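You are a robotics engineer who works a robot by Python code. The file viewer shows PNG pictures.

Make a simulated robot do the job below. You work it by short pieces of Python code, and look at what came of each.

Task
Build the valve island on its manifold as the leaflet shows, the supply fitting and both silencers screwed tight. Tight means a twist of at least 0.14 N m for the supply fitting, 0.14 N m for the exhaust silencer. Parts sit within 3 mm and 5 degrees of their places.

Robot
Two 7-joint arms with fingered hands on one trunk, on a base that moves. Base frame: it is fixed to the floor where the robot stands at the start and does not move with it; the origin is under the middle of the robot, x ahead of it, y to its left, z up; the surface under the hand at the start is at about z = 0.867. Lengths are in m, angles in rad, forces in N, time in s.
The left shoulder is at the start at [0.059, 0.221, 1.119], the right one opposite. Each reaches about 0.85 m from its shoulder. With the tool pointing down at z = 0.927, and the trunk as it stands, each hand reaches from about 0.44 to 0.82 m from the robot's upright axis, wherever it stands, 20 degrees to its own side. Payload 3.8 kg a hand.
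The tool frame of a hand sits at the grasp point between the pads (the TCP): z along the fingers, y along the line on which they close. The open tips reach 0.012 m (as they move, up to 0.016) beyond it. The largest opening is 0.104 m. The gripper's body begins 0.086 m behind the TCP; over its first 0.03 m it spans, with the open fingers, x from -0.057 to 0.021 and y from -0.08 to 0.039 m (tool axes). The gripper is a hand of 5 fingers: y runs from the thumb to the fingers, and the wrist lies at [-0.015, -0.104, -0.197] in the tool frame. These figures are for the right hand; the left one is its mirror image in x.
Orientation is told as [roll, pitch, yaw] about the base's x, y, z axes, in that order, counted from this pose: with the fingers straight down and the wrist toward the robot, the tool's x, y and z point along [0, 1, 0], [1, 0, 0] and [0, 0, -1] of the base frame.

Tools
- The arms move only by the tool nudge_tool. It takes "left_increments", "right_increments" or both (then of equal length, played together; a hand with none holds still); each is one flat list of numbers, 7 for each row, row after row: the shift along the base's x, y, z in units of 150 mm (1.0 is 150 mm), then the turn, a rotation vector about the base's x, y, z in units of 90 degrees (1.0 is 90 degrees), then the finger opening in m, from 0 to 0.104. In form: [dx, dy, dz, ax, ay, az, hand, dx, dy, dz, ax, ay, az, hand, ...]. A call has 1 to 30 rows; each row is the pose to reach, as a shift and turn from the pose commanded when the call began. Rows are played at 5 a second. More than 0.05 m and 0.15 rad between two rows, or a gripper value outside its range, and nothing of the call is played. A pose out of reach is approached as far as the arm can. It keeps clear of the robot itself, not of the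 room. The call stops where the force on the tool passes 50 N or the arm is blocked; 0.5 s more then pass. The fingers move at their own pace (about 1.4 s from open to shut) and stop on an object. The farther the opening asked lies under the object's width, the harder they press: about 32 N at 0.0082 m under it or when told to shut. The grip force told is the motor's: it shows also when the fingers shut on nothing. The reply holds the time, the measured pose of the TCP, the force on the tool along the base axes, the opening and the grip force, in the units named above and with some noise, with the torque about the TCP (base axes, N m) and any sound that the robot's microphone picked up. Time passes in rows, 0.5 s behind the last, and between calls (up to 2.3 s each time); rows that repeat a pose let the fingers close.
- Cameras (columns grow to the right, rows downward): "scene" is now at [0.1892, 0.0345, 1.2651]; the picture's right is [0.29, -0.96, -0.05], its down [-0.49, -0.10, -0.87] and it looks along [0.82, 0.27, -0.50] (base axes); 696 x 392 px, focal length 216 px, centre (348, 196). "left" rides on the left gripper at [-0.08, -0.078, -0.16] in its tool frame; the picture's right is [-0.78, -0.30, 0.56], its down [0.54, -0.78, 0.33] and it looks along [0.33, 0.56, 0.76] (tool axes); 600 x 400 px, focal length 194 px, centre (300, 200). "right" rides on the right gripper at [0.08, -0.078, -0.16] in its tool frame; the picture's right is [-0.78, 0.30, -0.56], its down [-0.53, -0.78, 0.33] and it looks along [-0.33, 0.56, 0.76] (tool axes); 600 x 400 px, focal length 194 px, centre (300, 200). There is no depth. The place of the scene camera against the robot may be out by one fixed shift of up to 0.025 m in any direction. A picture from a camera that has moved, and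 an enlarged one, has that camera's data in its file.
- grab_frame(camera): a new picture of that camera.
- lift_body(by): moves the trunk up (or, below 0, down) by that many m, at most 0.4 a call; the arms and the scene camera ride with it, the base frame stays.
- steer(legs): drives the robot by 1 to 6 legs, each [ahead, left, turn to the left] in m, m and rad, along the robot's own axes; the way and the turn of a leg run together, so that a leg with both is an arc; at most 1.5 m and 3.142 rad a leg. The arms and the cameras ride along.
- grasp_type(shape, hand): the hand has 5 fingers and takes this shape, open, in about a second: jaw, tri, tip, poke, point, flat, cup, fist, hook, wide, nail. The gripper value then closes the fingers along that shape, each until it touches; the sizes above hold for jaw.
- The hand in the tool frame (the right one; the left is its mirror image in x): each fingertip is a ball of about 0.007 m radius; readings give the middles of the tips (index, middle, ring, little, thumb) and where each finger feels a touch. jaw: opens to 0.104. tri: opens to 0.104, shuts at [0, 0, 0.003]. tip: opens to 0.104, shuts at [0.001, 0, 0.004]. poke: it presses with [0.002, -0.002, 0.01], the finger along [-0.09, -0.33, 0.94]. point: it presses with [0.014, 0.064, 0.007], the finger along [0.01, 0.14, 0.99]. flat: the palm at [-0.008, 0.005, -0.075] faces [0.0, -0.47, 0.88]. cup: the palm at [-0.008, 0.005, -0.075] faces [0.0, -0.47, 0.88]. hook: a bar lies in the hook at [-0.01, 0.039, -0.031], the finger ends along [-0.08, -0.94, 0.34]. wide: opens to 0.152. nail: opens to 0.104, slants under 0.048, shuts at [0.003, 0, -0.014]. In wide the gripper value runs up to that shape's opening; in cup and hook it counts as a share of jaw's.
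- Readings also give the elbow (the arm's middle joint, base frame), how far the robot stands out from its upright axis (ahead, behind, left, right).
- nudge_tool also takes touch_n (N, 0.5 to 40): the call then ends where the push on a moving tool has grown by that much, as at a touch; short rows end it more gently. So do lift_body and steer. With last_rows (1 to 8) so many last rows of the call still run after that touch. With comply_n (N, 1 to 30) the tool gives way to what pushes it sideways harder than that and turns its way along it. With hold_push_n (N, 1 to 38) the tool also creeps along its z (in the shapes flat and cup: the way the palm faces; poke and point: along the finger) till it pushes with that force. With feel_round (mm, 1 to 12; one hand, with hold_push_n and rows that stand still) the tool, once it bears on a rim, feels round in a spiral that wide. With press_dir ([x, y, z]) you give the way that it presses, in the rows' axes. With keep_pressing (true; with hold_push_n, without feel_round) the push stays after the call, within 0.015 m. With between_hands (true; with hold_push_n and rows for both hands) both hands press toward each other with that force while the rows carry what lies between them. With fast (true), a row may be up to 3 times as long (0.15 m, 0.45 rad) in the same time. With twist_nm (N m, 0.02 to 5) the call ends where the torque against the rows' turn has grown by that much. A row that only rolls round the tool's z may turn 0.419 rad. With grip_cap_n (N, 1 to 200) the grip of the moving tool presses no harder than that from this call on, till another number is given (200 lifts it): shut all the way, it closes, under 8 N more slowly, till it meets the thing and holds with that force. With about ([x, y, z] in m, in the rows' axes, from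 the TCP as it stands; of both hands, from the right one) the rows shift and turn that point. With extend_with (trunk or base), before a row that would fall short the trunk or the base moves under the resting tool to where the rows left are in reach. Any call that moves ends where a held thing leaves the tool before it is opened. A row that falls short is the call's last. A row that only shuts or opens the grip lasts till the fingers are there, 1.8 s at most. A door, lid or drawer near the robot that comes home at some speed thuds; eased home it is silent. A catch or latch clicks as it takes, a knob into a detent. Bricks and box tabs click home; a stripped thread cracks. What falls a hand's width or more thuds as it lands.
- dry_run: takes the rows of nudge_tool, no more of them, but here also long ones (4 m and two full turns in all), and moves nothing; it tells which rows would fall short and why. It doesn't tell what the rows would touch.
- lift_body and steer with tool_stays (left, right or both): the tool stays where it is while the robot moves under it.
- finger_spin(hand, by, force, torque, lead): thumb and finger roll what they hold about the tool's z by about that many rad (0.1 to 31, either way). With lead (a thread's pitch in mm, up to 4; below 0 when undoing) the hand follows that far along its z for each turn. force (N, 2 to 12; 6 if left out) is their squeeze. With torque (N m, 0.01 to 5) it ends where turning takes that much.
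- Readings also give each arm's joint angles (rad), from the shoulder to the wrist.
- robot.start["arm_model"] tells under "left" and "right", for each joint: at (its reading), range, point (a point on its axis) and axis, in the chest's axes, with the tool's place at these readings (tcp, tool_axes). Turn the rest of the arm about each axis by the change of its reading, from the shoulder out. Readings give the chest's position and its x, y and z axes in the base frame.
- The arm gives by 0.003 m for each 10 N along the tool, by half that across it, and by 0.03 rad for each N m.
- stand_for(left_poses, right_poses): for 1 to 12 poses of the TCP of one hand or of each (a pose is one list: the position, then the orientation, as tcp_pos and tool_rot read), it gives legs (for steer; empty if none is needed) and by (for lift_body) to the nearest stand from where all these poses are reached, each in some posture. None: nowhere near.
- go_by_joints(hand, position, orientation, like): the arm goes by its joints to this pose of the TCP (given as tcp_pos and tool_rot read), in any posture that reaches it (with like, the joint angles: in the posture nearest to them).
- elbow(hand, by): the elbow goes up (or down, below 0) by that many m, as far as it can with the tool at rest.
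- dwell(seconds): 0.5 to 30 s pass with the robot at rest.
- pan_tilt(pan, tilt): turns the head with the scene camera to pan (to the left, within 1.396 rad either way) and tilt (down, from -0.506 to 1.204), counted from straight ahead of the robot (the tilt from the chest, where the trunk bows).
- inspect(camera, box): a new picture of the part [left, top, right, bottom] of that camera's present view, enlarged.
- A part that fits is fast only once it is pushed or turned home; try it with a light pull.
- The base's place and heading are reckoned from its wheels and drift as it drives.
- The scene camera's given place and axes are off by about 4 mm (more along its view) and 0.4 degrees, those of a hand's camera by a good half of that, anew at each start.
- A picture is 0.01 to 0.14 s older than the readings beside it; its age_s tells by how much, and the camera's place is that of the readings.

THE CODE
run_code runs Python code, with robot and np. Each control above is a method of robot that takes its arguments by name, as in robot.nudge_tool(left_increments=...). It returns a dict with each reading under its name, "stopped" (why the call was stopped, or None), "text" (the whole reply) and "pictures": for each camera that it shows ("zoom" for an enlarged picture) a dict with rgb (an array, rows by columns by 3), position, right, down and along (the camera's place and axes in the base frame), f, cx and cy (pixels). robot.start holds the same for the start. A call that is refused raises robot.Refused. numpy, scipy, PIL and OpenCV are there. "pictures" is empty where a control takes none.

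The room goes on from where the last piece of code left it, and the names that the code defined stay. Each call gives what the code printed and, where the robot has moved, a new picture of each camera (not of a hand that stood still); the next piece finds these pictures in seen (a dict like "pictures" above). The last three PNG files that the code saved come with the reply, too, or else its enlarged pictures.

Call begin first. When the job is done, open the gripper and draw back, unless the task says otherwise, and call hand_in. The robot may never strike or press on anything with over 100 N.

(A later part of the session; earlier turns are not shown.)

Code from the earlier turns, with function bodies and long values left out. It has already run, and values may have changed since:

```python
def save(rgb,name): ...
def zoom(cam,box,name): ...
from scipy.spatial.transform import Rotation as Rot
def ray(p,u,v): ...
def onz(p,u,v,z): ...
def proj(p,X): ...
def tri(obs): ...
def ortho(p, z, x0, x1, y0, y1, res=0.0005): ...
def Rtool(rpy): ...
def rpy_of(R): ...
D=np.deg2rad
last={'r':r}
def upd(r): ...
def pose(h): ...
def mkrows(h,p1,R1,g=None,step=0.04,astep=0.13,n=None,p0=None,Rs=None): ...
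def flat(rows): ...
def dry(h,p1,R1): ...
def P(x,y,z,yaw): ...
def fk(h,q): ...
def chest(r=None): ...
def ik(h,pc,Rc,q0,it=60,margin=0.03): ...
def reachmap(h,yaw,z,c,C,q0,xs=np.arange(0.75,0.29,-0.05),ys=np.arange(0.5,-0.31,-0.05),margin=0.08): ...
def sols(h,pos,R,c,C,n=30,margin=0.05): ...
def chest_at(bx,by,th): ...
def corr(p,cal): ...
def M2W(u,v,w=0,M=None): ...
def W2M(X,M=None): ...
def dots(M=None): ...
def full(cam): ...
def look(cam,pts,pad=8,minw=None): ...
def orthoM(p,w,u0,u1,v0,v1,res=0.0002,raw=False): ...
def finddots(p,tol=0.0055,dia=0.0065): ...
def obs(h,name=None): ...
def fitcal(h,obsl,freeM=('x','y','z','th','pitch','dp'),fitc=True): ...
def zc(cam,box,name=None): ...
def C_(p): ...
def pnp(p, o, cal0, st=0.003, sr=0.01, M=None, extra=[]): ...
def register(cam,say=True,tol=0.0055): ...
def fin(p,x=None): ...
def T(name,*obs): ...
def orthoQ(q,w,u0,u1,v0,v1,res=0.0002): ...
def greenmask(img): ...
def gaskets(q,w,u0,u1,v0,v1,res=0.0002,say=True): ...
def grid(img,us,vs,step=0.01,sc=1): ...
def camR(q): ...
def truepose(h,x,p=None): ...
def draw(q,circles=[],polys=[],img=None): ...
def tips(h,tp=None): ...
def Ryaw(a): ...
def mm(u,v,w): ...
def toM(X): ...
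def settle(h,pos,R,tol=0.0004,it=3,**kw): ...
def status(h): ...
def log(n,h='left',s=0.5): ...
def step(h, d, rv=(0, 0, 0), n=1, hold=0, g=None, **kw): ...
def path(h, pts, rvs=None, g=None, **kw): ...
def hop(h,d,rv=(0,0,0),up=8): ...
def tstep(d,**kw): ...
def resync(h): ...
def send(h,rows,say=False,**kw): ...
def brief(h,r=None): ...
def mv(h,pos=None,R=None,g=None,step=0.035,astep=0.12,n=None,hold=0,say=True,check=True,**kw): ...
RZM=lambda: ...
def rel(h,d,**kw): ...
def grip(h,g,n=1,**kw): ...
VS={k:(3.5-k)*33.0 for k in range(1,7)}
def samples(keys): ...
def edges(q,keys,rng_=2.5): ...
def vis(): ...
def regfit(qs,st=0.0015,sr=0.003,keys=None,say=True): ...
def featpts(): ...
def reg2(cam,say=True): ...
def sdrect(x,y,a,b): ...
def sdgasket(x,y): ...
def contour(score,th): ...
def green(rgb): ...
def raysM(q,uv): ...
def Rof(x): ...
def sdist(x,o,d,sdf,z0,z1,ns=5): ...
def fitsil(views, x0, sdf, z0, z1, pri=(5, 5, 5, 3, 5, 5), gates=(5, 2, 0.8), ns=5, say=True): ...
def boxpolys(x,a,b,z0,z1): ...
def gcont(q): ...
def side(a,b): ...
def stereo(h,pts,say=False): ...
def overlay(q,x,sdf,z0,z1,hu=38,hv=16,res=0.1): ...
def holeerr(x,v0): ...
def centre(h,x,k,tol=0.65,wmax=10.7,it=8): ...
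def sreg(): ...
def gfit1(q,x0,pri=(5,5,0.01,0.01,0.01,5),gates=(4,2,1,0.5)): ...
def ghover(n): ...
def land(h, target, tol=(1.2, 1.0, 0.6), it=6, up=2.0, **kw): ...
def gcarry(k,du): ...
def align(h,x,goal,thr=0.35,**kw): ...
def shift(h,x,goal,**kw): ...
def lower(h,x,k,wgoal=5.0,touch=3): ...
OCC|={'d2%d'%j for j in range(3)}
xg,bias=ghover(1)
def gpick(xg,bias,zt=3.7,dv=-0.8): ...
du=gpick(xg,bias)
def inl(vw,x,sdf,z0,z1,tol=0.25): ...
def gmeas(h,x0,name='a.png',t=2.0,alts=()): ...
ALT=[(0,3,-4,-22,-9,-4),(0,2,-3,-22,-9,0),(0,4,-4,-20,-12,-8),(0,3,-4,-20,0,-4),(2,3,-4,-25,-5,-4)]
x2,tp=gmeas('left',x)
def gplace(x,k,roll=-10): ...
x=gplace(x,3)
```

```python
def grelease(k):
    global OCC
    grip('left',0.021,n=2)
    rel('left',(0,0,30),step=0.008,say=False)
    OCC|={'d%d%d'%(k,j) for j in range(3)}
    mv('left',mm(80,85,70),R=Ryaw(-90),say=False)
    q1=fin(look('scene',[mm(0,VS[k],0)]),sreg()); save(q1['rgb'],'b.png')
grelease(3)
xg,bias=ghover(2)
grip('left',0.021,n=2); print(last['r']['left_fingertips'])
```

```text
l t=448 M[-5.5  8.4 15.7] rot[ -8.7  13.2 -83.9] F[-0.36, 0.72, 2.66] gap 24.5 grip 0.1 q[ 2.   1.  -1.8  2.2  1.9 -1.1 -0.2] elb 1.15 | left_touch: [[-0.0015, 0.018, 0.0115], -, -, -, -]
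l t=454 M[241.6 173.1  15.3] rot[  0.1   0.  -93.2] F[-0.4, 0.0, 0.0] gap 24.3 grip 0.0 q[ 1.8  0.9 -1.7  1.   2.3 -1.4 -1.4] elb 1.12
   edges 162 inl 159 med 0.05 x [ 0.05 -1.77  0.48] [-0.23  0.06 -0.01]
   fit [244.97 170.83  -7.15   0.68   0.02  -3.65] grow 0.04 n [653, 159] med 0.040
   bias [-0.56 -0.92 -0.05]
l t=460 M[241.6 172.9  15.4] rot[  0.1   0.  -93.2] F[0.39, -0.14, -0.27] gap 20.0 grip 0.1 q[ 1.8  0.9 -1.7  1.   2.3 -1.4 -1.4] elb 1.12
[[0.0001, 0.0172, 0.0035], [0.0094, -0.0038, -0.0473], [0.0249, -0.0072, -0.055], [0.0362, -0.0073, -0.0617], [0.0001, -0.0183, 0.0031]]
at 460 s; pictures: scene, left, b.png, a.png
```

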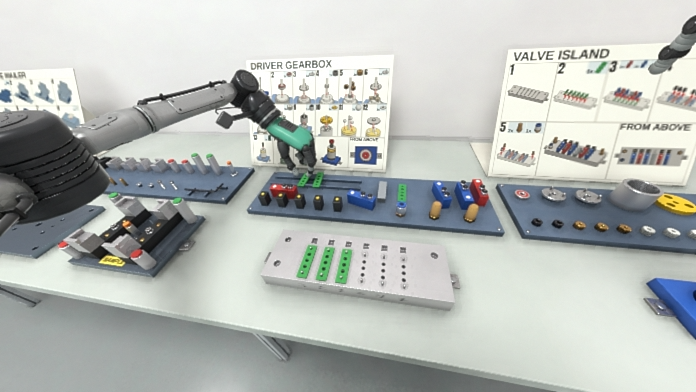

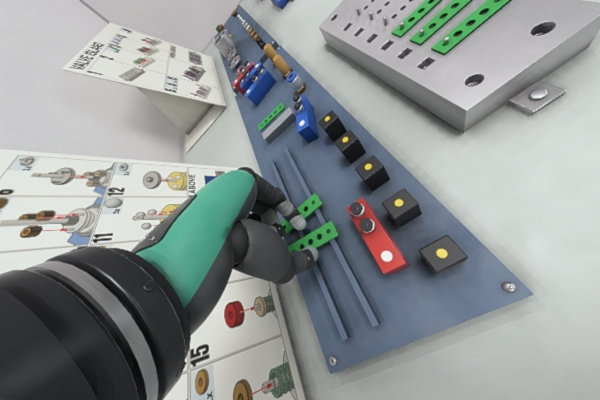

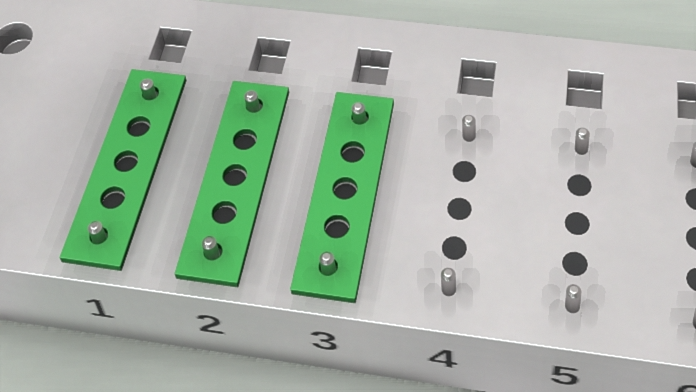

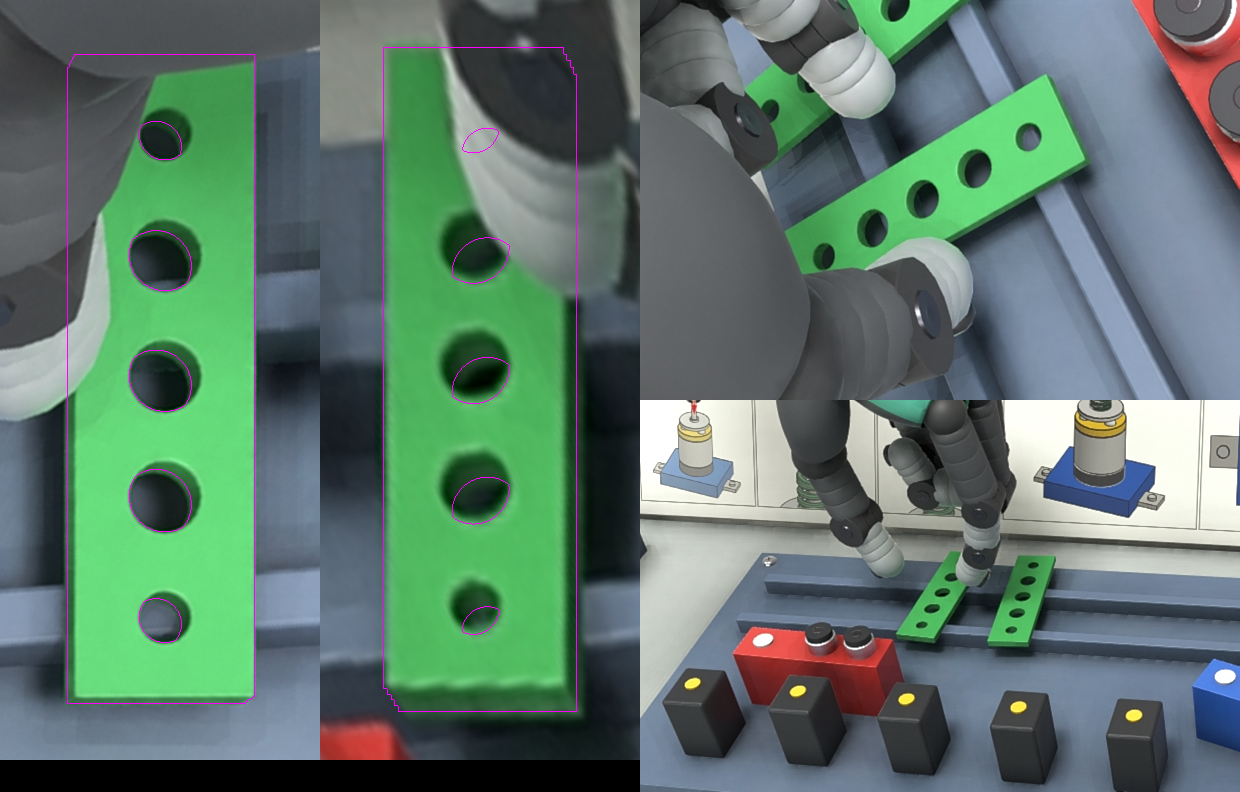

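```python
def gcarry(k,du):
    rel('left',(0,0,45),step=0.015,say=False)
    mv('left',mm(60,VS[k],70),R=Ryaw(-89.5),say=False)
    mv('left',mm(-du-1,VS[k]-2,27),step=0.02)
    t=toM(pose('left')[0])
    x,tp=gmeas('left',[t[0]+du+1,t[1]+1.2,t[2]-4,0,0,0],alts=ALT); x2,tp=gmeas('left',x)
    return (x+x2)/2
grip('left',0.025,n=2)
du=gpick(xg,bias,zt=3.2,dv=0.5)
x=gcarry(4,du)
```

```text
l t=462 M[241.6 172.9  15.4] rot[  0.1   0.  -93.2] F[0.24, -0.23, -0.11] gap 24.3 grip 0.0 q[ 1.8  0.9 -1.7  1.   2.3 -1.4 -1.4] elb 1.12
l t=464 M[243.7 171.9   1. ] rot[  0.1   0.  -93.2] F[0.3, -0.1, -0.5] gap 25.7 grip 0.1 q[ 1.7  0.8 -1.7  1.   2.3 -1.4 -1.5] elb 1.12 STOPPED: stopped in row 5 (left hand): the force on the tool changed by as much as was asked; the commanded pose now lies on the row's line, as far along as the tool got
   land 1 [-0.5  0.3  0.2]
l t=467 M[242.2 172.6  -3.7] rot[  0.1   0.  -93.2] F[-0.12, 0.01, 0.04] gap 15.3 grip 8.3 q[ 1.7  0.9 -1.7  1.   2.3 -1.4 -1.5] elb 1.12 | left_touch: [[-0.0008, 0.0082, 0.0034], -, -, -, [0.0002, -0.0092, 0.0031]]
l t=468 M[241.2 172.5  15.2] rot[  0.1   0.  -93.2] F[-0.2, -0.6, -0.2] gap 15.0 grip 7.8 q[ 1.8  0.9 -1.7  1.   2.3 -1.4 -1.5] elb 1.12 | left_touch: [[-0.0002, 0.0092, 0.0039], -, -, -, [-0.0012, -0.0093, 0.0027]]
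l t=473 M[ -5.6 -18.4  26.4] rot[  0.1   0.1 -89.7] F[-0.9, 0.1, 0.0] gap 15.0 grip 8.0 q[ 1.9  1.1 -1.8  2.3  1.8 -0.9 -0.4] elb 1.14 | left_touch: [[-0.0012, 0.0088, 0.0038], -, -, -, [-0.0006, -0.0087, 0.0027]]
   gasket [ -2.47 -17.99  22.76   1.78   1.62  -0.37] inl 1516 from read tcp [ 3.15  0.77 -3.46]
   gasket [ -2.46 -17.97  22.65   1.78   1.65  -0.39] inl 1486 from read tcp [ 3.06  0.8  -3.67]
at 479 s; pictures: scene, left, a.png
```

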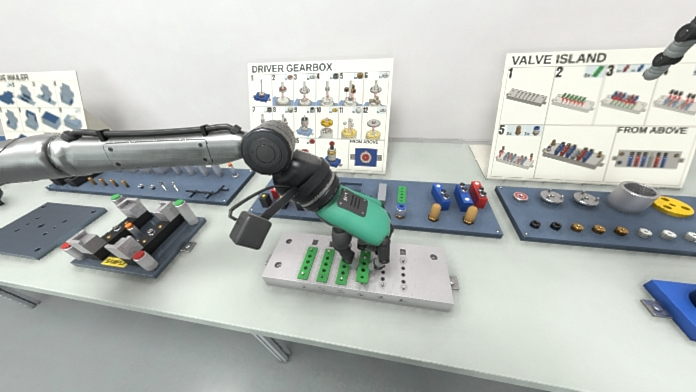

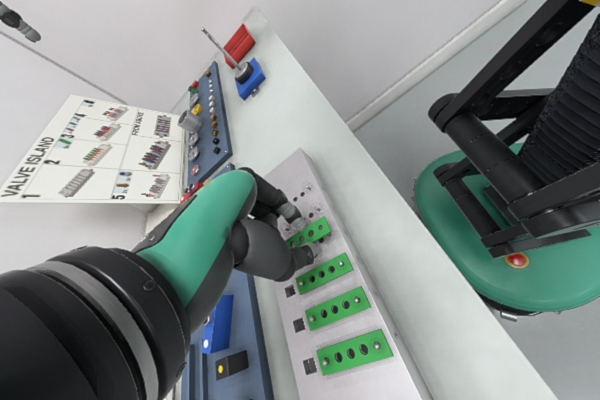

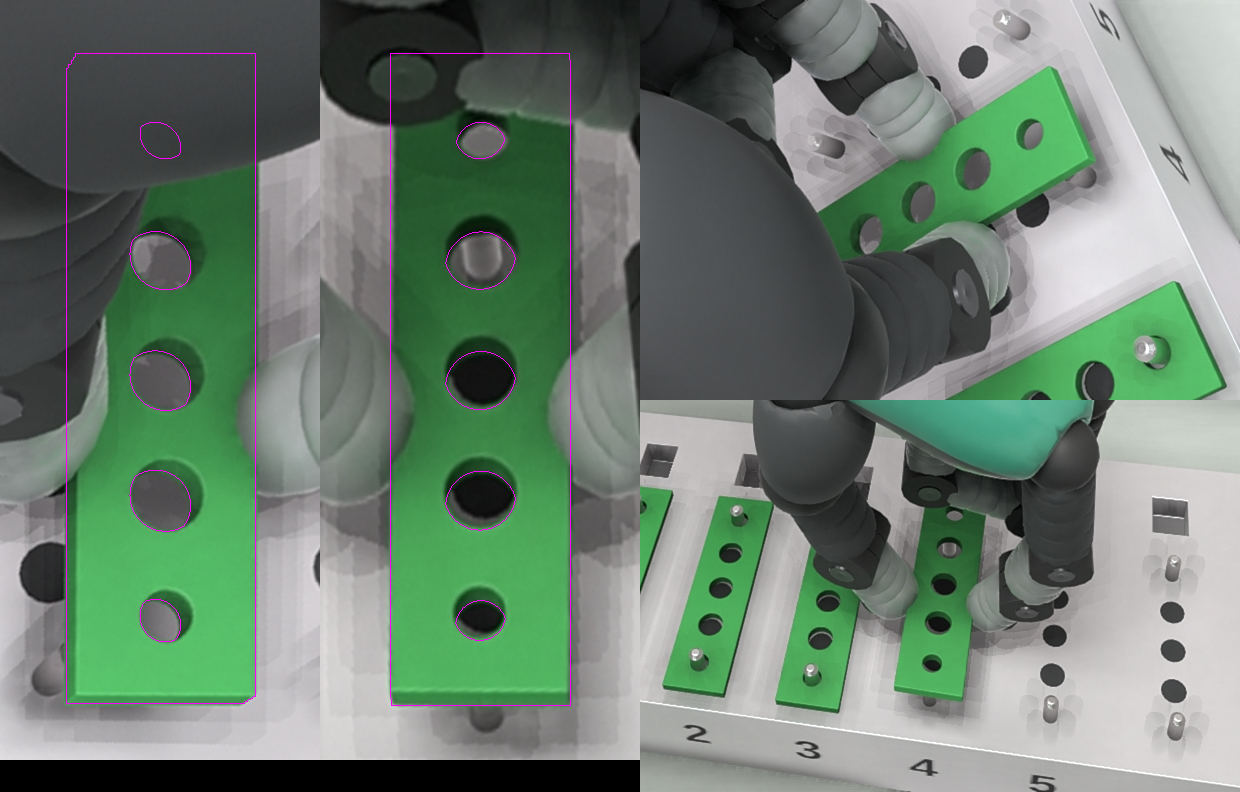

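```python
x=gplace(x,4,roll=-2)
x,ok=centre('left',x,4,tol=0.7); print(ok); brief('left')
```

```text
gasket [  0.47 -16.77  16.79  -2.17   0.6   -0.31] inl 1356 from read tcp [ 3.45 -1.3  -4.93]
   gasket [  0.38 -16.54  17.02  -2.34   0.17  -0.04] inl 1452 from read tcp [ 3.27 -0.96 -4.7 ]
   gasket [  1.03 -16.83  12.    -2.19   0.95  -0.56] inl 1377 from read tcp [ 2.98 -0.73 -5.22]
   gasket [  1.15 -16.88  11.84  -2.84   0.42  -0.32] inl 1357 from read tcp [ 3.09 -0.88 -5.38]
l t=499 M[ -2.8 -15.6  13.5] rot[  1.5  -3.7 -89.4] F[-0.6, 0.0, 1.0] gap 15.0 grip 8.6 q[ 1.9  1.2 -1.8  2.3  1.8 -0.8 -0.5] elb 1.13 STOPPED: stopped in row 6 (left hand): the force on the tool changed by as much as was asked; the commanded pose now lies on the row's line, as far along as the tool got | left_touch: [[-0.0006, 0.0096, 0.0041], -, -, -, [-0.0008, -0.0096, 0.0042]]
   gasket [  0.12 -16.86   8.88  -2.94   0.47  -0.24] inl 1274 from read tcp [ 2.9  -1.37 -4.64]
[array([ 0.12, -0.26,  9.08]), array([ 0.12, -0.46,  8.68])]
  holes [array([ 0.12, -0.26,  9.08]), array([ 0.12, -0.46,  8.68])]
True
l t=500 M[ -2.8 -15.5  13.5] rot[  1.5  -3.7 -89.4] F[-0.39, 0.14, 1.33] gap 15.0 grip 7.9 q[ 1.9  1.2 -1.8  2.3  1.8 -0.8 -0.5] elb 1.13 | left_touch: [[-0.0014, 0.0087, 0.0048], -, -, -, [-0.0008, -0.0103, 0.0047]]
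at 502 s; pictures: scene, left, a.png
```

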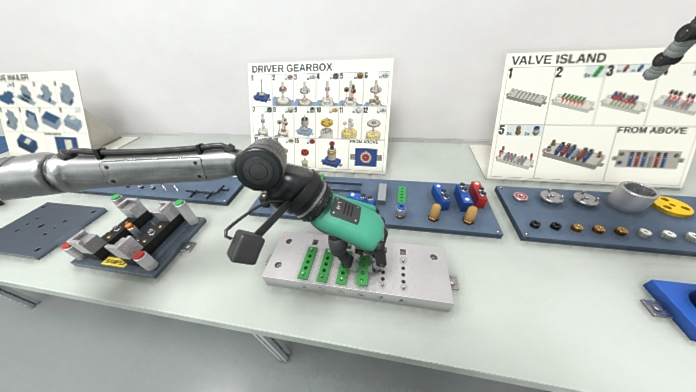

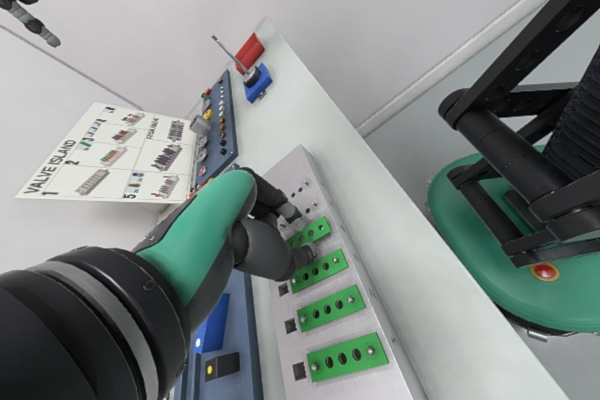

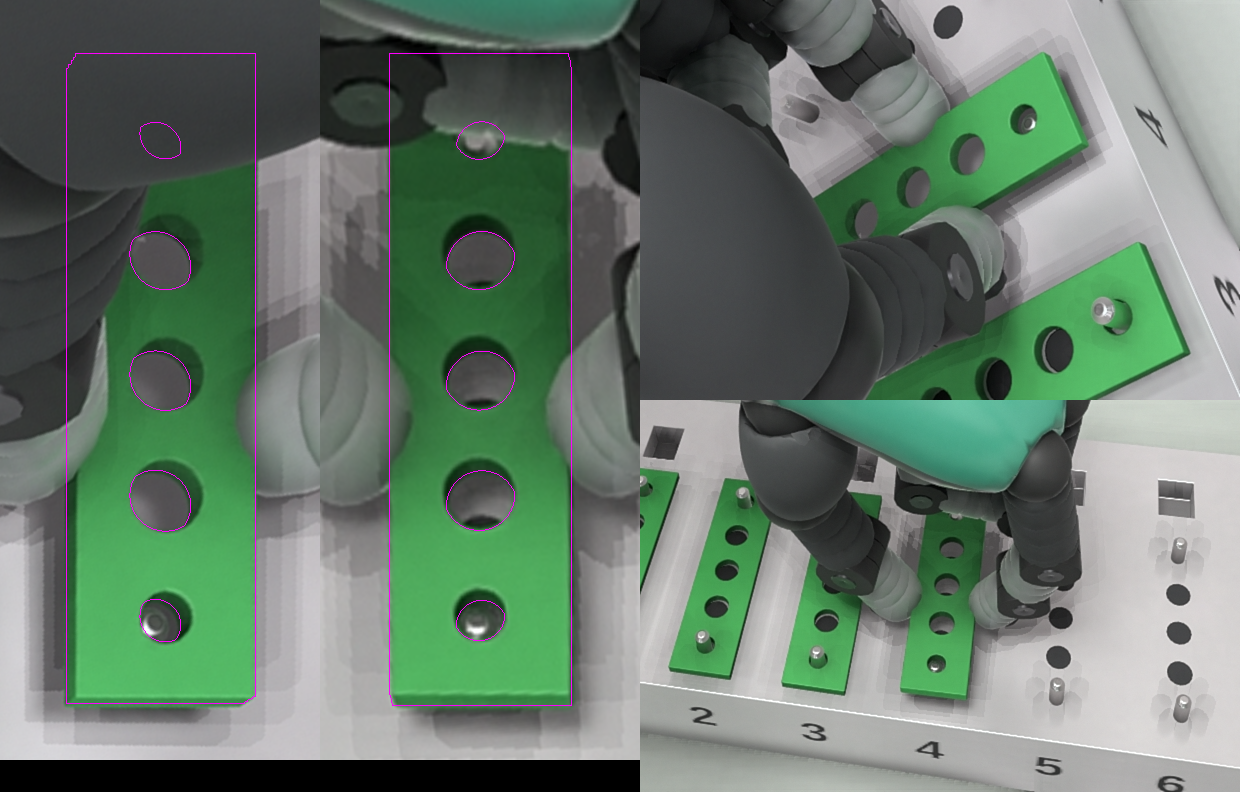

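```python
grelease(4)
xg,bias=ghover(3)
```

```text
l t=505 M[ -2.7 -15.7  13.4] rot[  1.5  -3.7 -89.4] F[-0.14, 0.22, 1.18] gap 20.5 grip 0.1 q[ 1.9  1.2 -1.8  2.3  1.8 -0.8 -0.5] elb 1.13 | left_touch: [-, -, -, -, [-0.0038, -0.0185, 0.0108]]
l t=511 M[243.5 131.7  12.7] rot[  0.2  -0.1 -86.1] F[0.8, 0.8, 0.7] gap 24.9 grip 0.0 q[ 1.8  0.9 -1.7  1.1  2.2 -1.3 -1.2] elb 1.12
   edges 99 inl 95 med 0.049 x [ 0.23 -2.15  1.07] [-0.2  -0.04  0.14]
   fit [245.82 132.88  -7.35   0.49  -0.11   4.02] grow 0.07 n [636, 127] med 0.033
   bias [-0.13 -1.71 -0.23]
at 513 s; pictures: scene, left, b.png, a.png
```

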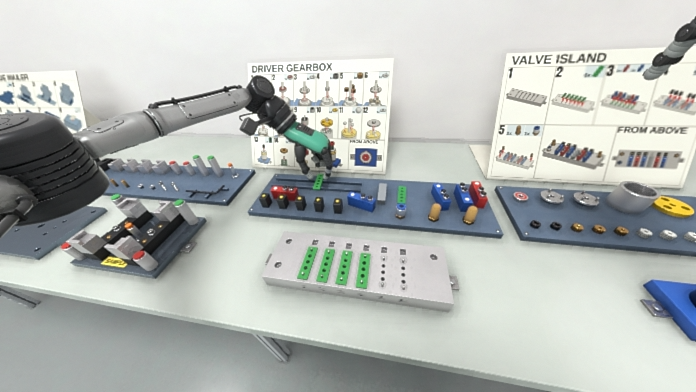

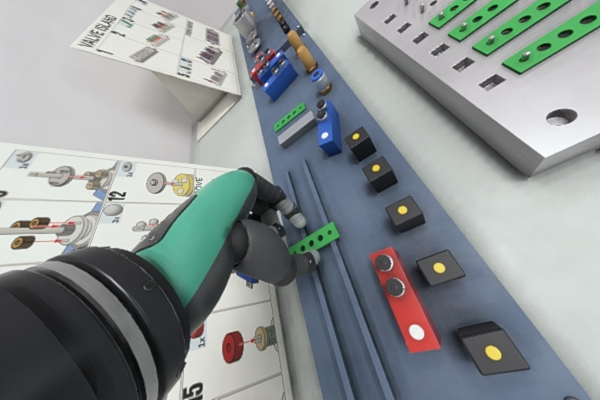

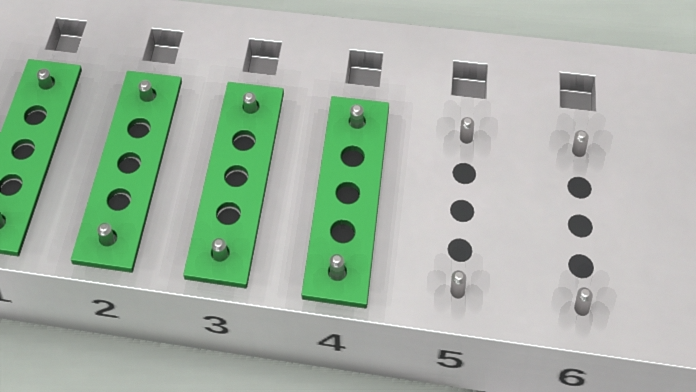

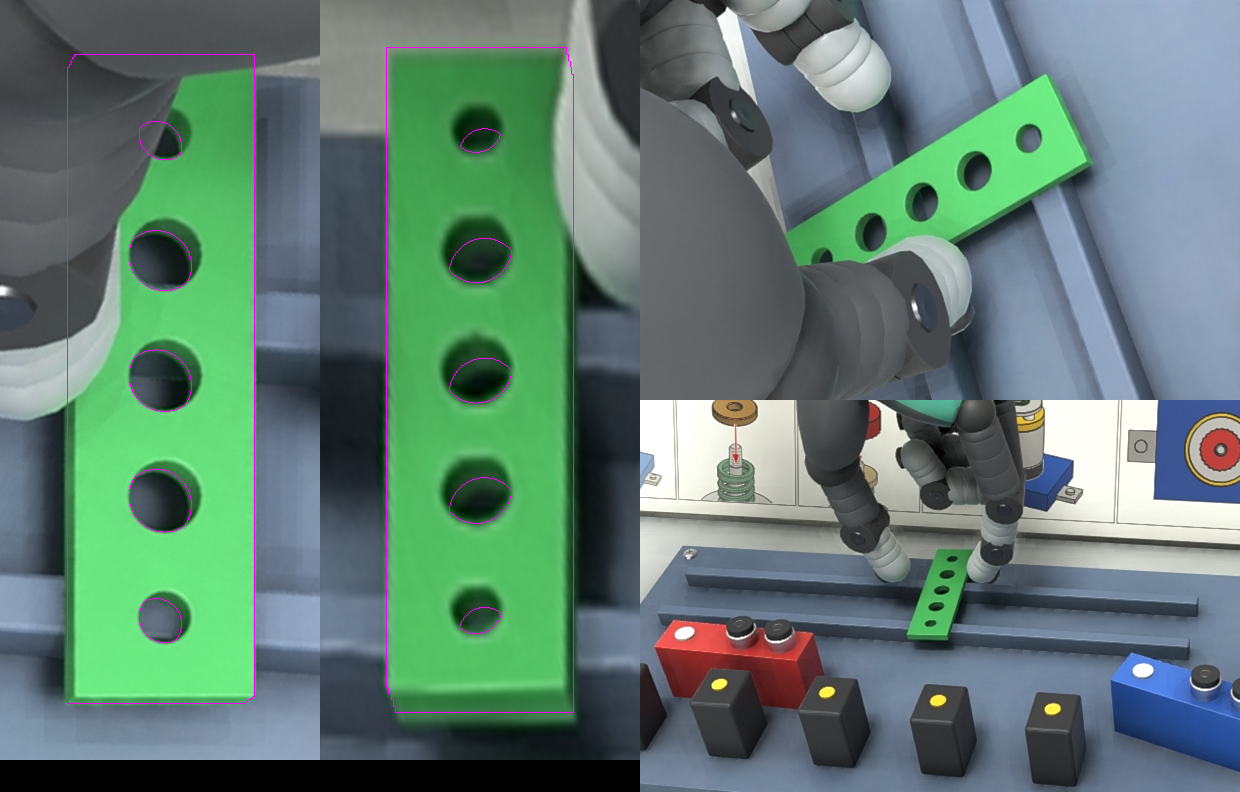

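```python
du=gpick(xg,bias,zt=3.2,dv=0)
x=gcarry(5,du)
```

```text
land 3 [0.8 1.1 0.6]
l t=521 M[243.3 135.2  -3.2] rot[  0.2  -0.1 -86.1] F[0.07, 0.04, 0.03] gap 16.4 grip 7.7 q[ 1.7  0.9 -1.7  1.1  2.2 -1.2 -1.3] elb 1.11 | left_touch: [[-0.0004, 0.0103, 0.0041], -, -, -, [-0.0012, -0.008, 0.003]]
l t=522 M[243.2 133.6  16.4] rot[  0.2  -0.1 -86.1] F[-1.0, 0.7, -0.4] gap 16.4 grip 7.7 q[ 1.8  0.9 -1.6  1.1  2.2 -1.3 -1.2] elb 1.12 | left_touch: [[-0.0011, 0.0094, 0.0049], -, -, -, [-0.0015, -0.0084, 0.0034]]
l t=527 M[ -4.5 -51.3  26.8] rot[  0.1   0.2 -89.1] F[0.3, -0.5, -0.7] gap 16.4 grip 8.3 q[ 2.   1.  -1.8  2.2  1.8 -0.8 -0.3] elb 1.15 | left_touch: [[-0.0013, 0.01, 0.0037], -, -, -, [-0.0013, -0.0078, 0.003]]
   gasket [ -2.14 -50.66  22.48   2.65   1.74   2.1 ] inl 1469 from read tcp [ 2.37  0.7  -4.34]
   gasket [ -0.82 -51.18  22.39   2.78   0.72  -3.42] inl 1417 from read tcp [ 3.79  0.17 -4.43]
at 533 s; pictures: scene, left, a.png
```

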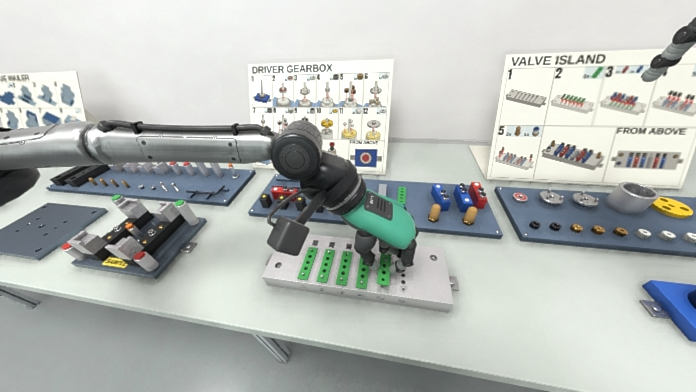

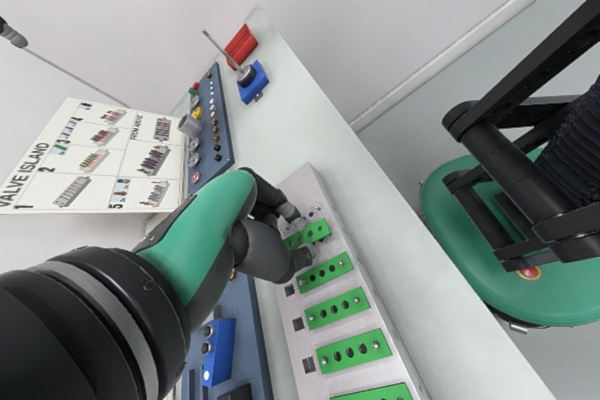

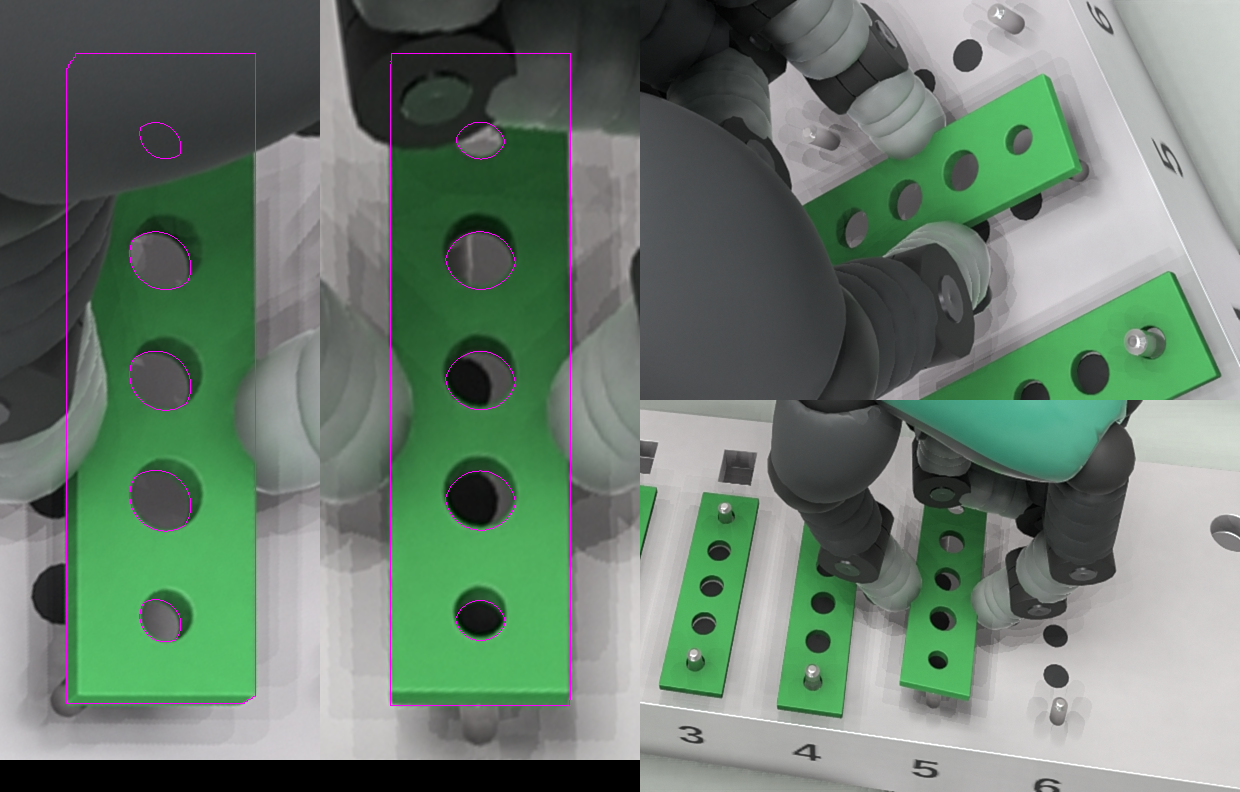

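```python
for i in range(4):
    x,tp=gmeas('left',x); print('      ',np.array(last['r']['left_fingertips'])[[0,4]].ravel()*1000,last['r']['left_gripper_force'],last['r']['left_finger_gap'])
```

```text
gasket [ -2.47 -51.02  22.16   1.37   2.38  -0.01] inl 1296 from read tcp [ 2.14  0.33 -4.66]
       [ -0.4  13.8   3.9  -1.  -13.9   2.9] 8.3 0.0167
   gasket [ -2.32 -51.13  22.03   0.96   1.85  -0.03] inl 1485 from read tcp [ 2.29  0.22 -4.79]
       [ -0.4  13.8   3.9  -0.5 -13.4   2.2] 7.8 0.0167
   gasket [ -2.3  -51.    22.     1.74   1.88   0.39] inl 1525 from read tcp [ 2.31  0.35 -4.82]
       [ -0.4  13.8   3.9  -1.4 -14.2   3.4] 7.7 0.0167
   gasket [ -2.22 -51.31  22.18   1.86   1.55   0.05] inl 1514 from read tcp [ 2.39  0.04 -4.64]
       [ -1.3  15.2   4.   -0.1 -12.7   2.9] 7.6 0.0164
at 547 s; pictures: scene, a.png
```

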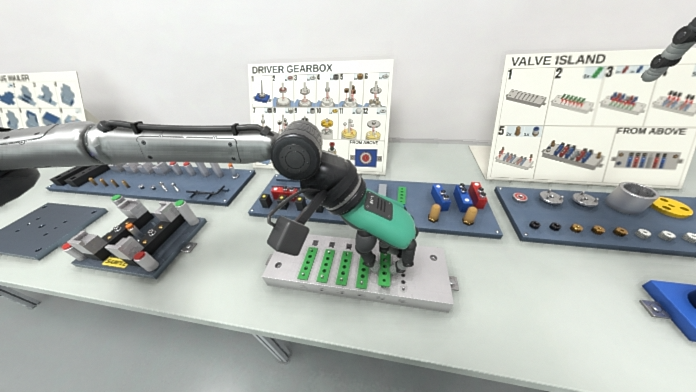

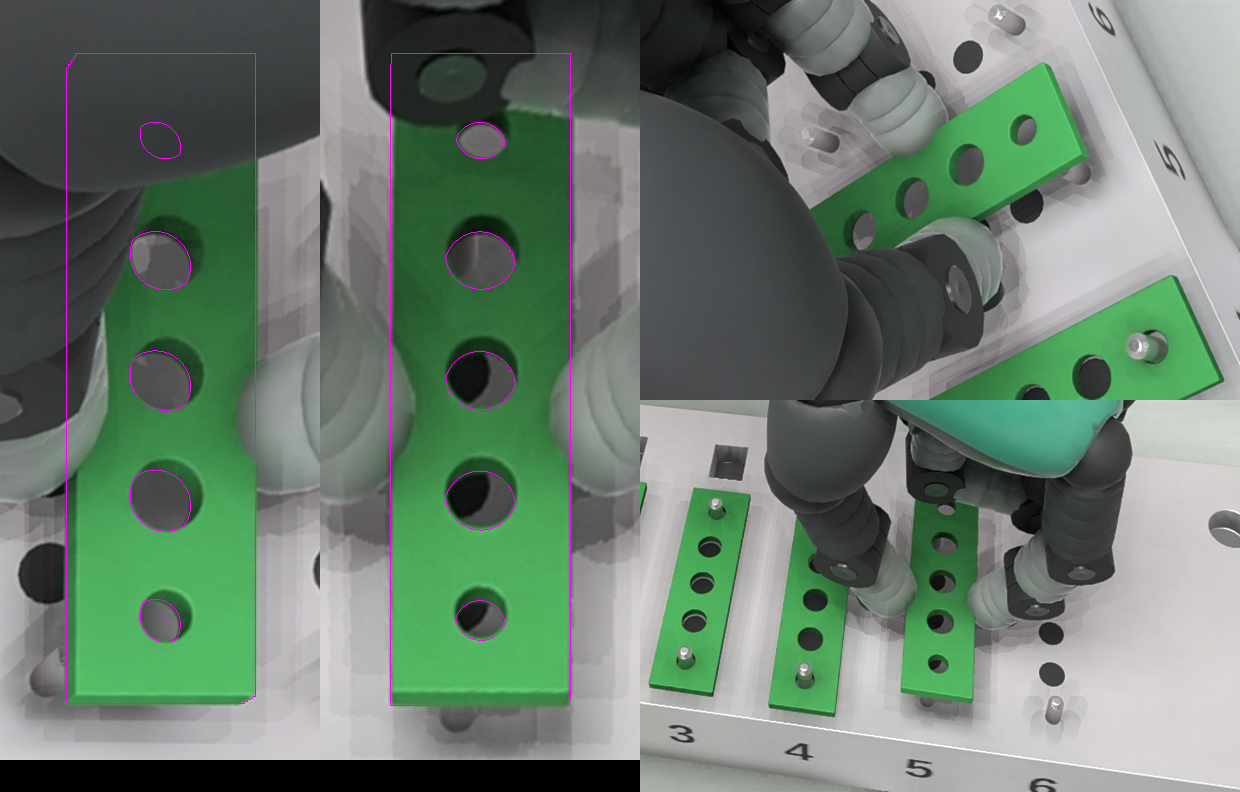

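```python
x=gplace(np.array([-2.3,-51.1,22.1,1.5,1.9,0.1]),5,roll=-1.5)
x,ok=centre('left',x,5,tol=0.7); print(ok); brief('left')
```

```text
gasket [  0.47 -50.1   17.4    1.08   0.03   1.56] inl 1379 from read tcp [ 2.34 -1.33 -3.82]
   gasket [  0.94 -50.16  17.5    1.3   -0.74   0.36] inl 1384 from read tcp [ 2.81 -1.39 -3.72]
   gasket [  0.06 -48.24  12.01   0.75  -0.1   -0.82] inl 1429 from read tcp [ 3.19 -0.64 -4.61]
   gasket [ -0.74 -49.57  12.69  -0.25   0.39  -0.72] inl 1347 from read tcp [ 4.29 -0.5  -4.43]
l t=569 M[ -2.9 -49.6  13. ] rot[  1.6  -2.7 -90.1] F[0.8, -0.2, 1.8] gap 18.5 grip 7.9 q[ 1.9  1.1 -1.8  2.3  1.8 -0.8 -0.4] elb 1.14 STOPPED: stopped in row 7 (left hand): the force on the tool changed by as much as was asked; the commanded pose now lies on the row's line, as far along as the tool got | left_touch: [[-0.0009, 0.01, 0.0028], -, -, -, [-0.0008, -0.0093, 0.0027]]
   gasket [ -0.4  -49.38   8.67  -1.31  -1.33   0.45] inl 1348 from read tcp [ 2.5   0.37 -4.75]
[array([-0.39, -0.07,  8.12]), array([-0.41,  0.31,  9.23])]
  holes [array([-0.39, -0.07,  8.12]), array([-0.41,  0.31,  9.23])]
True
l t=569 M[ -2.9 -49.8  13.4] rot[  1.6  -2.7 -90.1] F[0.63, 0.15, 1.34] gap 17.5 grip 8.2 q[ 1.9  1.1 -1.8  2.3  1.8 -0.8 -0.4] elb 1.14 | left_touch: [[-0.0004, 0.0097, 0.0027], -, -, -, [-0.0028, -0.0105, 0.0047]]
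at 571 s; pictures: scene, left, a.png
```

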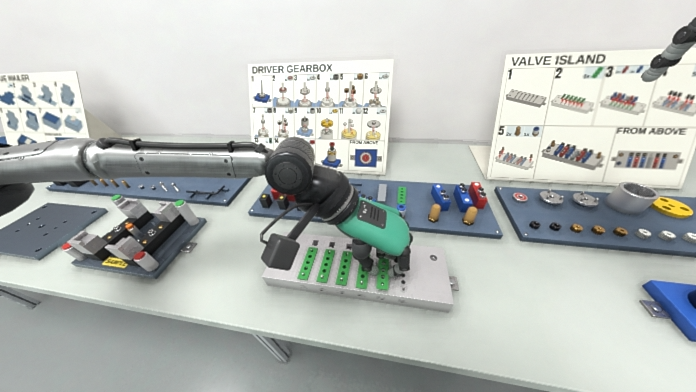

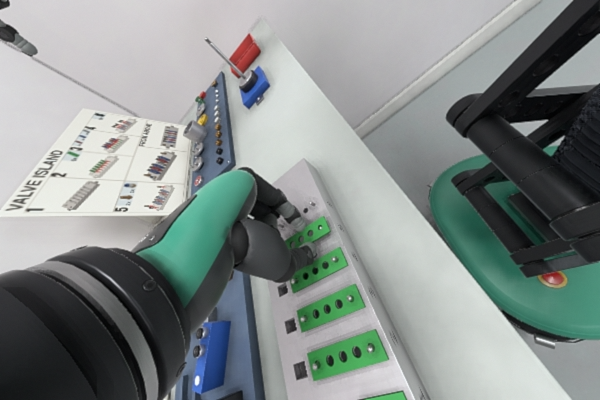

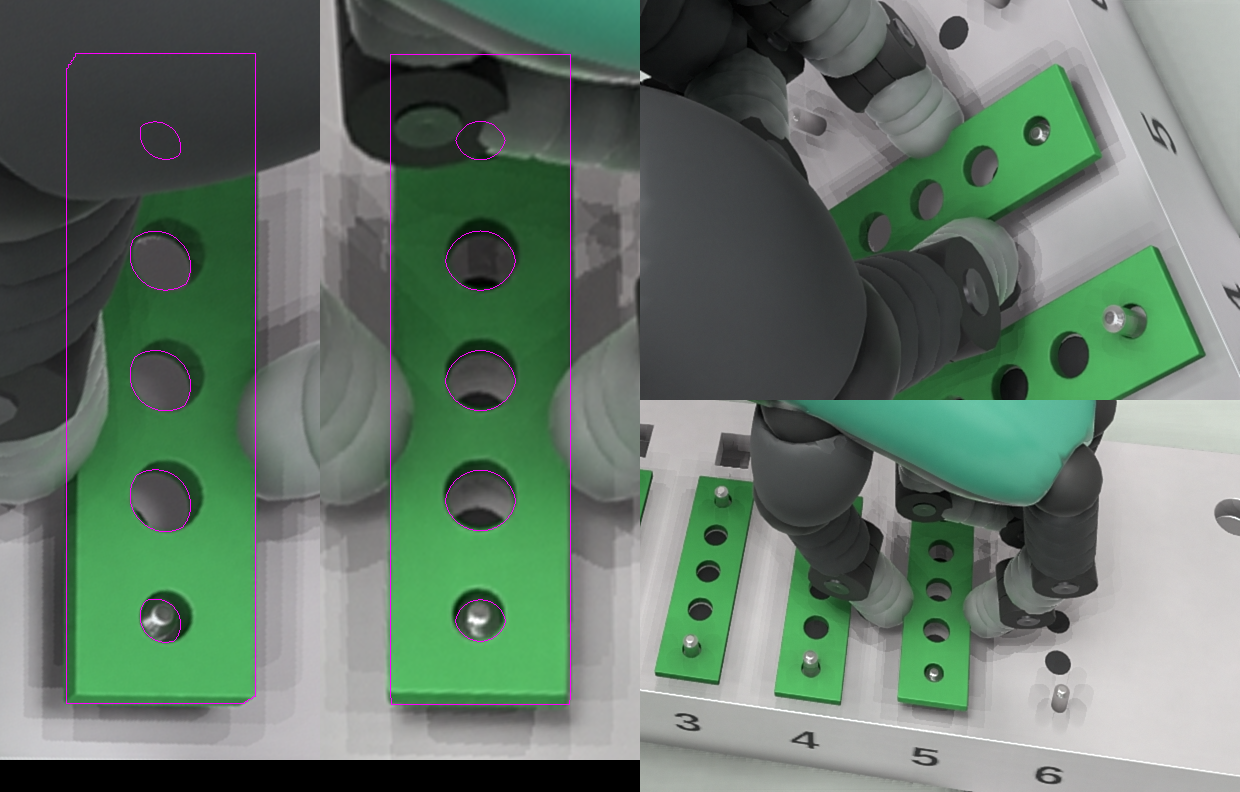

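```python
grelease(5)
mv('left',mm(190,-20,70),R=Ryaw(-90),g=0.03)
upd(robot.dwell(seconds=0.5))
xl=reg2('left'); xs=sreg()
pts=[mm(180,-110,-16),mm(260,-110,-16),mm(180,-20,-16),mm(260,-20,-16)]
a=fin(look('left',pts),xl); b=fin(look('scene',pts),xs)
save(side(a['rgb'],b['rgb']),'a.png')
save(side(grid(*orthoQ(a,-0.0045,0.17,0.28,-0.11,0.0,0.0002)),grid(*orthoQ(b,-0.0045,0.17,0.28,-0.11,0.0,0.0002))),'c.png')
```

```text
l t=573 M[ -4.  -49.4  12.4] rot[  1.6  -2.7 -90.1] F[0.94, -0.09, 1.75] gap 19.7 grip 0.2 q[ 1.9  1.1 -1.8  2.3  1.8 -0.8 -0.4] elb 1.14 | left_touch: [[-0.001, 0.0102, 0.004], -, -, -, [-0.0031, -0.015, 0.009]]
l t=579 M[189.1 -18.8  67.2] rot[  0.1   0.2 -90.3] F[0.5, 0.2, -0.6] gap 30.9 grip 0.1 q[ 1.9  0.7 -1.7  1.4  2.2 -1.1 -0.9] elb 1.15
   edges 82 inl 80 med 0.067 x [ 1.67 -1.9   0.43] [-0.23 -0.08  0.23]
at 581 s; pictures: scene, left, b.png, a.png, c.png
```

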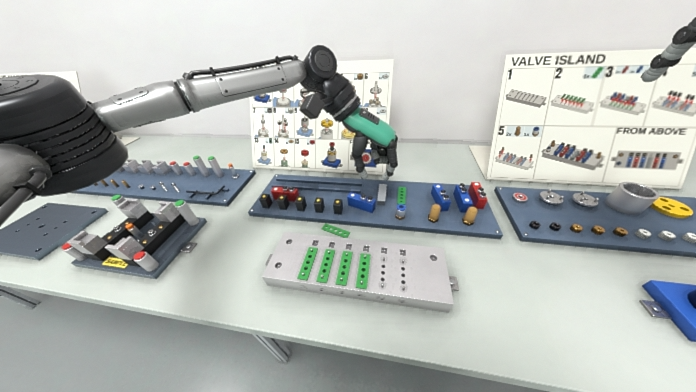

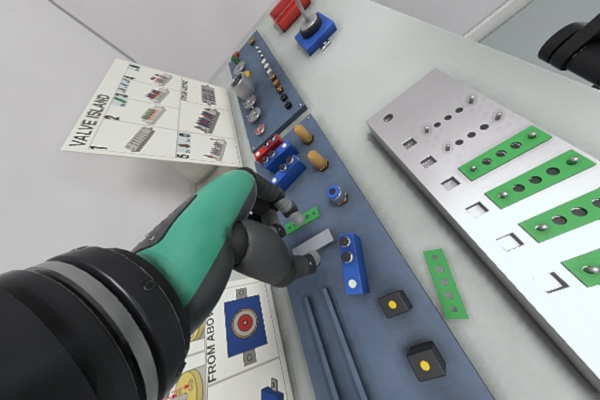

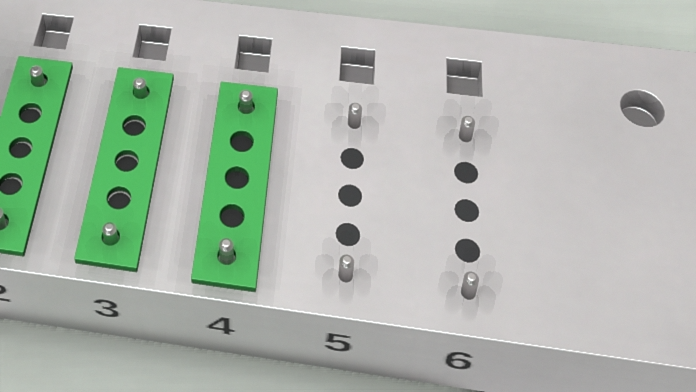

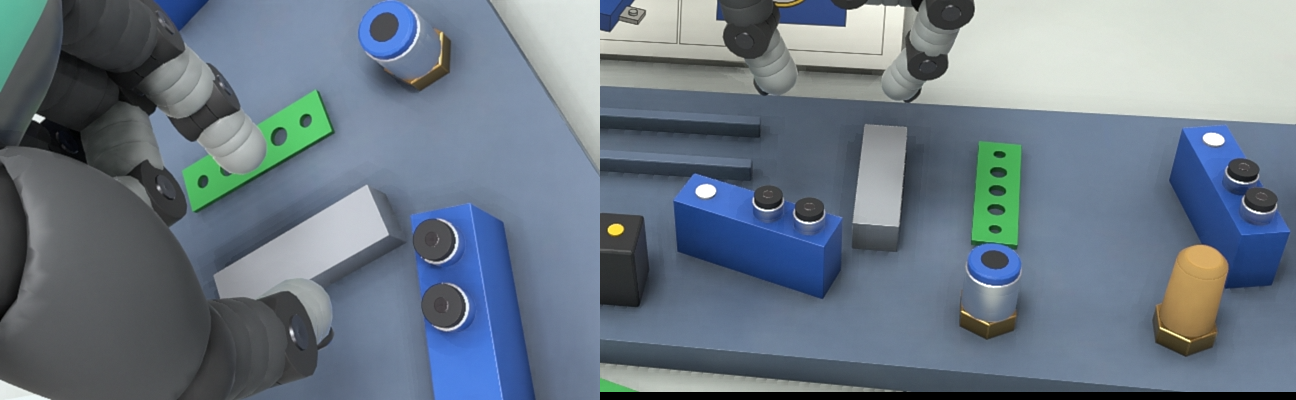

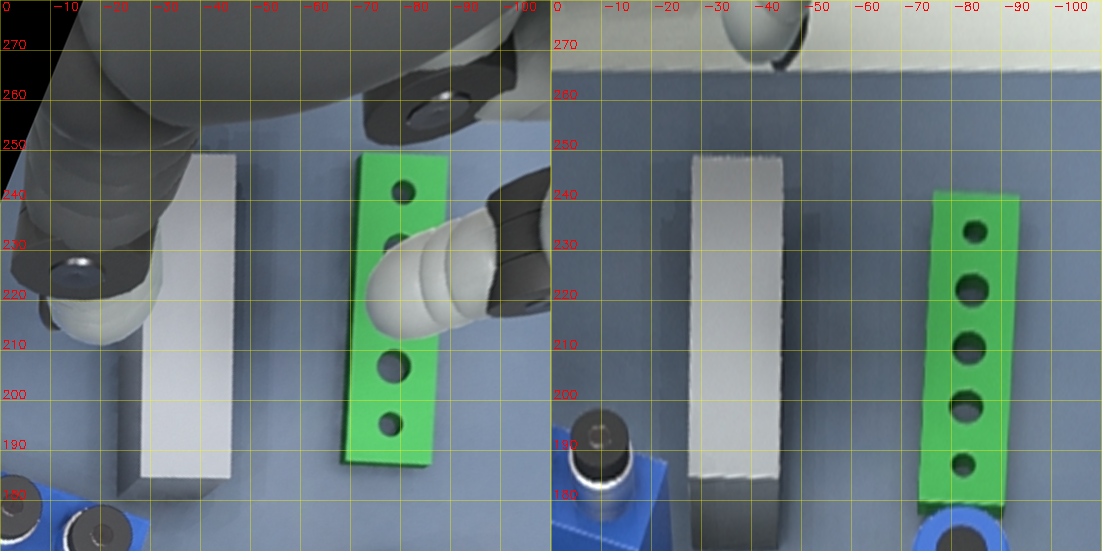

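```python
OCC-={'d5%d'%j for j in range(3)}
pts=[mm(60,-30,-30),mm(130,-30,-30),mm(60,80,-30),mm(130,80,-30)]
a2=fin(look('left',pts),xl); b2=fin(look('scene',pts),xs)
save(side(a2['rgb'],b2['rgb']),'a.png')
save(side(grid(*orthoQ(a2,-0.0285,0.05,0.14,-0.02,0.09,0.0002)),grid(*orthoQ(b2,-0.0285,0.05,0.14,-0.02,0.09,0.0002))),'b.png')
xf=fitsil([(a,gcont(a)),(b,gcont(b))],[222,-84.5,-15.5,0,0,-2.8],sdgasket,-1,1,pri=(5,5,2,0.3,0.3,5),gates=(4,2,1,0.5))
```

```text
fit [222.72 -84.65 -13.96   1.93  -0.37  -2.89] grow 0.01 n [311, 136] med 0.040
at 583 s; pictures: a.png, b.png
```

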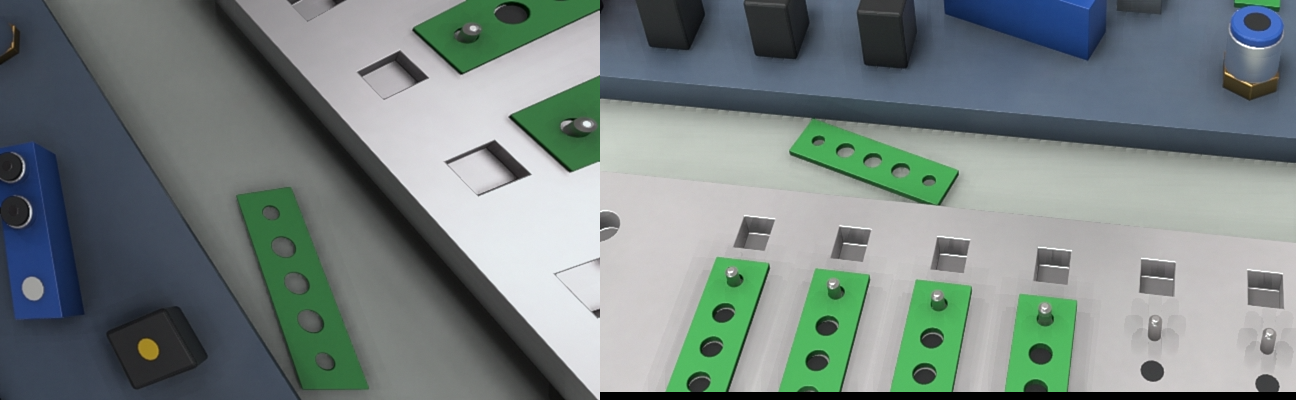

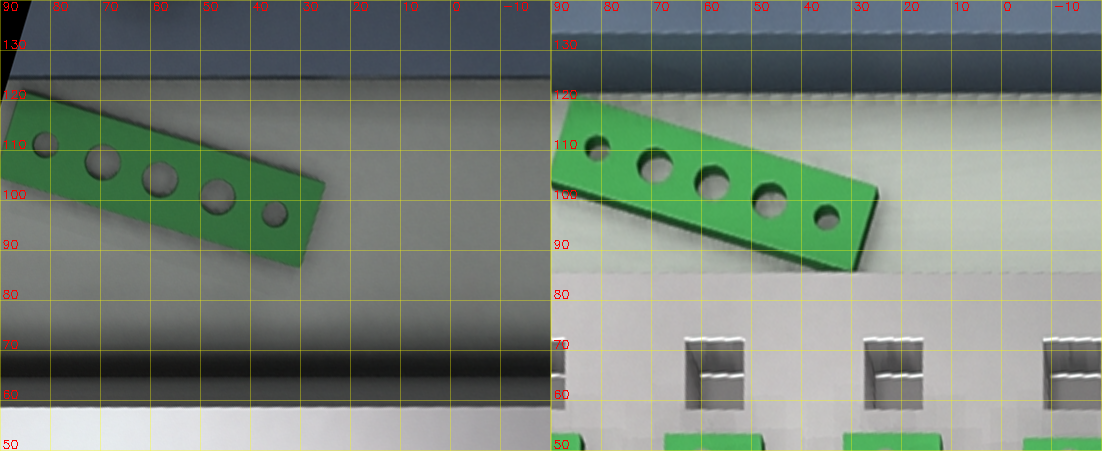

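```python
def Rm_(yaw,ru=0,rv=0): return RZM()@Rot.from_euler('xyz',[ru,rv,0],degrees=True).as_matrix()@RZM().T@Ryaw(yaw)
mv('left',mm(217,-37,50),R=Rm_(-91,-3),g=0.03,say=False)
mv('left',mm(217,-37,18),step=0.012)
upd(robot.dwell(seconds=0.5)); xl=reg2('left'); tp=truepose('left',xl); bias=tp[0]-pose('left')[0]; print(bias*1000)
a=fin(look('left',[mm(180,-20,-10),mm(255,-55,-10)]),xl)
save(side(a['rgb'],grid(*orthoQ(a,-0.004,0.17,0.26,-0.07,-0.0,0.0002))),'a.png')
```

```text
l t=587 M[217.3 -38.8  19.7] rot[ -0.2  -3.2 -90.9] F[0.5, 0.5, 0.7] gap 29.5 grip 0.1 q[ 1.8  0.6 -1.7  1.2  2.2 -1.1 -1. ] elb 1.12
   edges 122 inl 120 med 0.068 x [-0.1  -1.26  1.28] [-0.1  -0.09  0.01]
[ 0.3698 -1.5063 -0.3058]
at 588 s; pictures: scene, left, a.png
```

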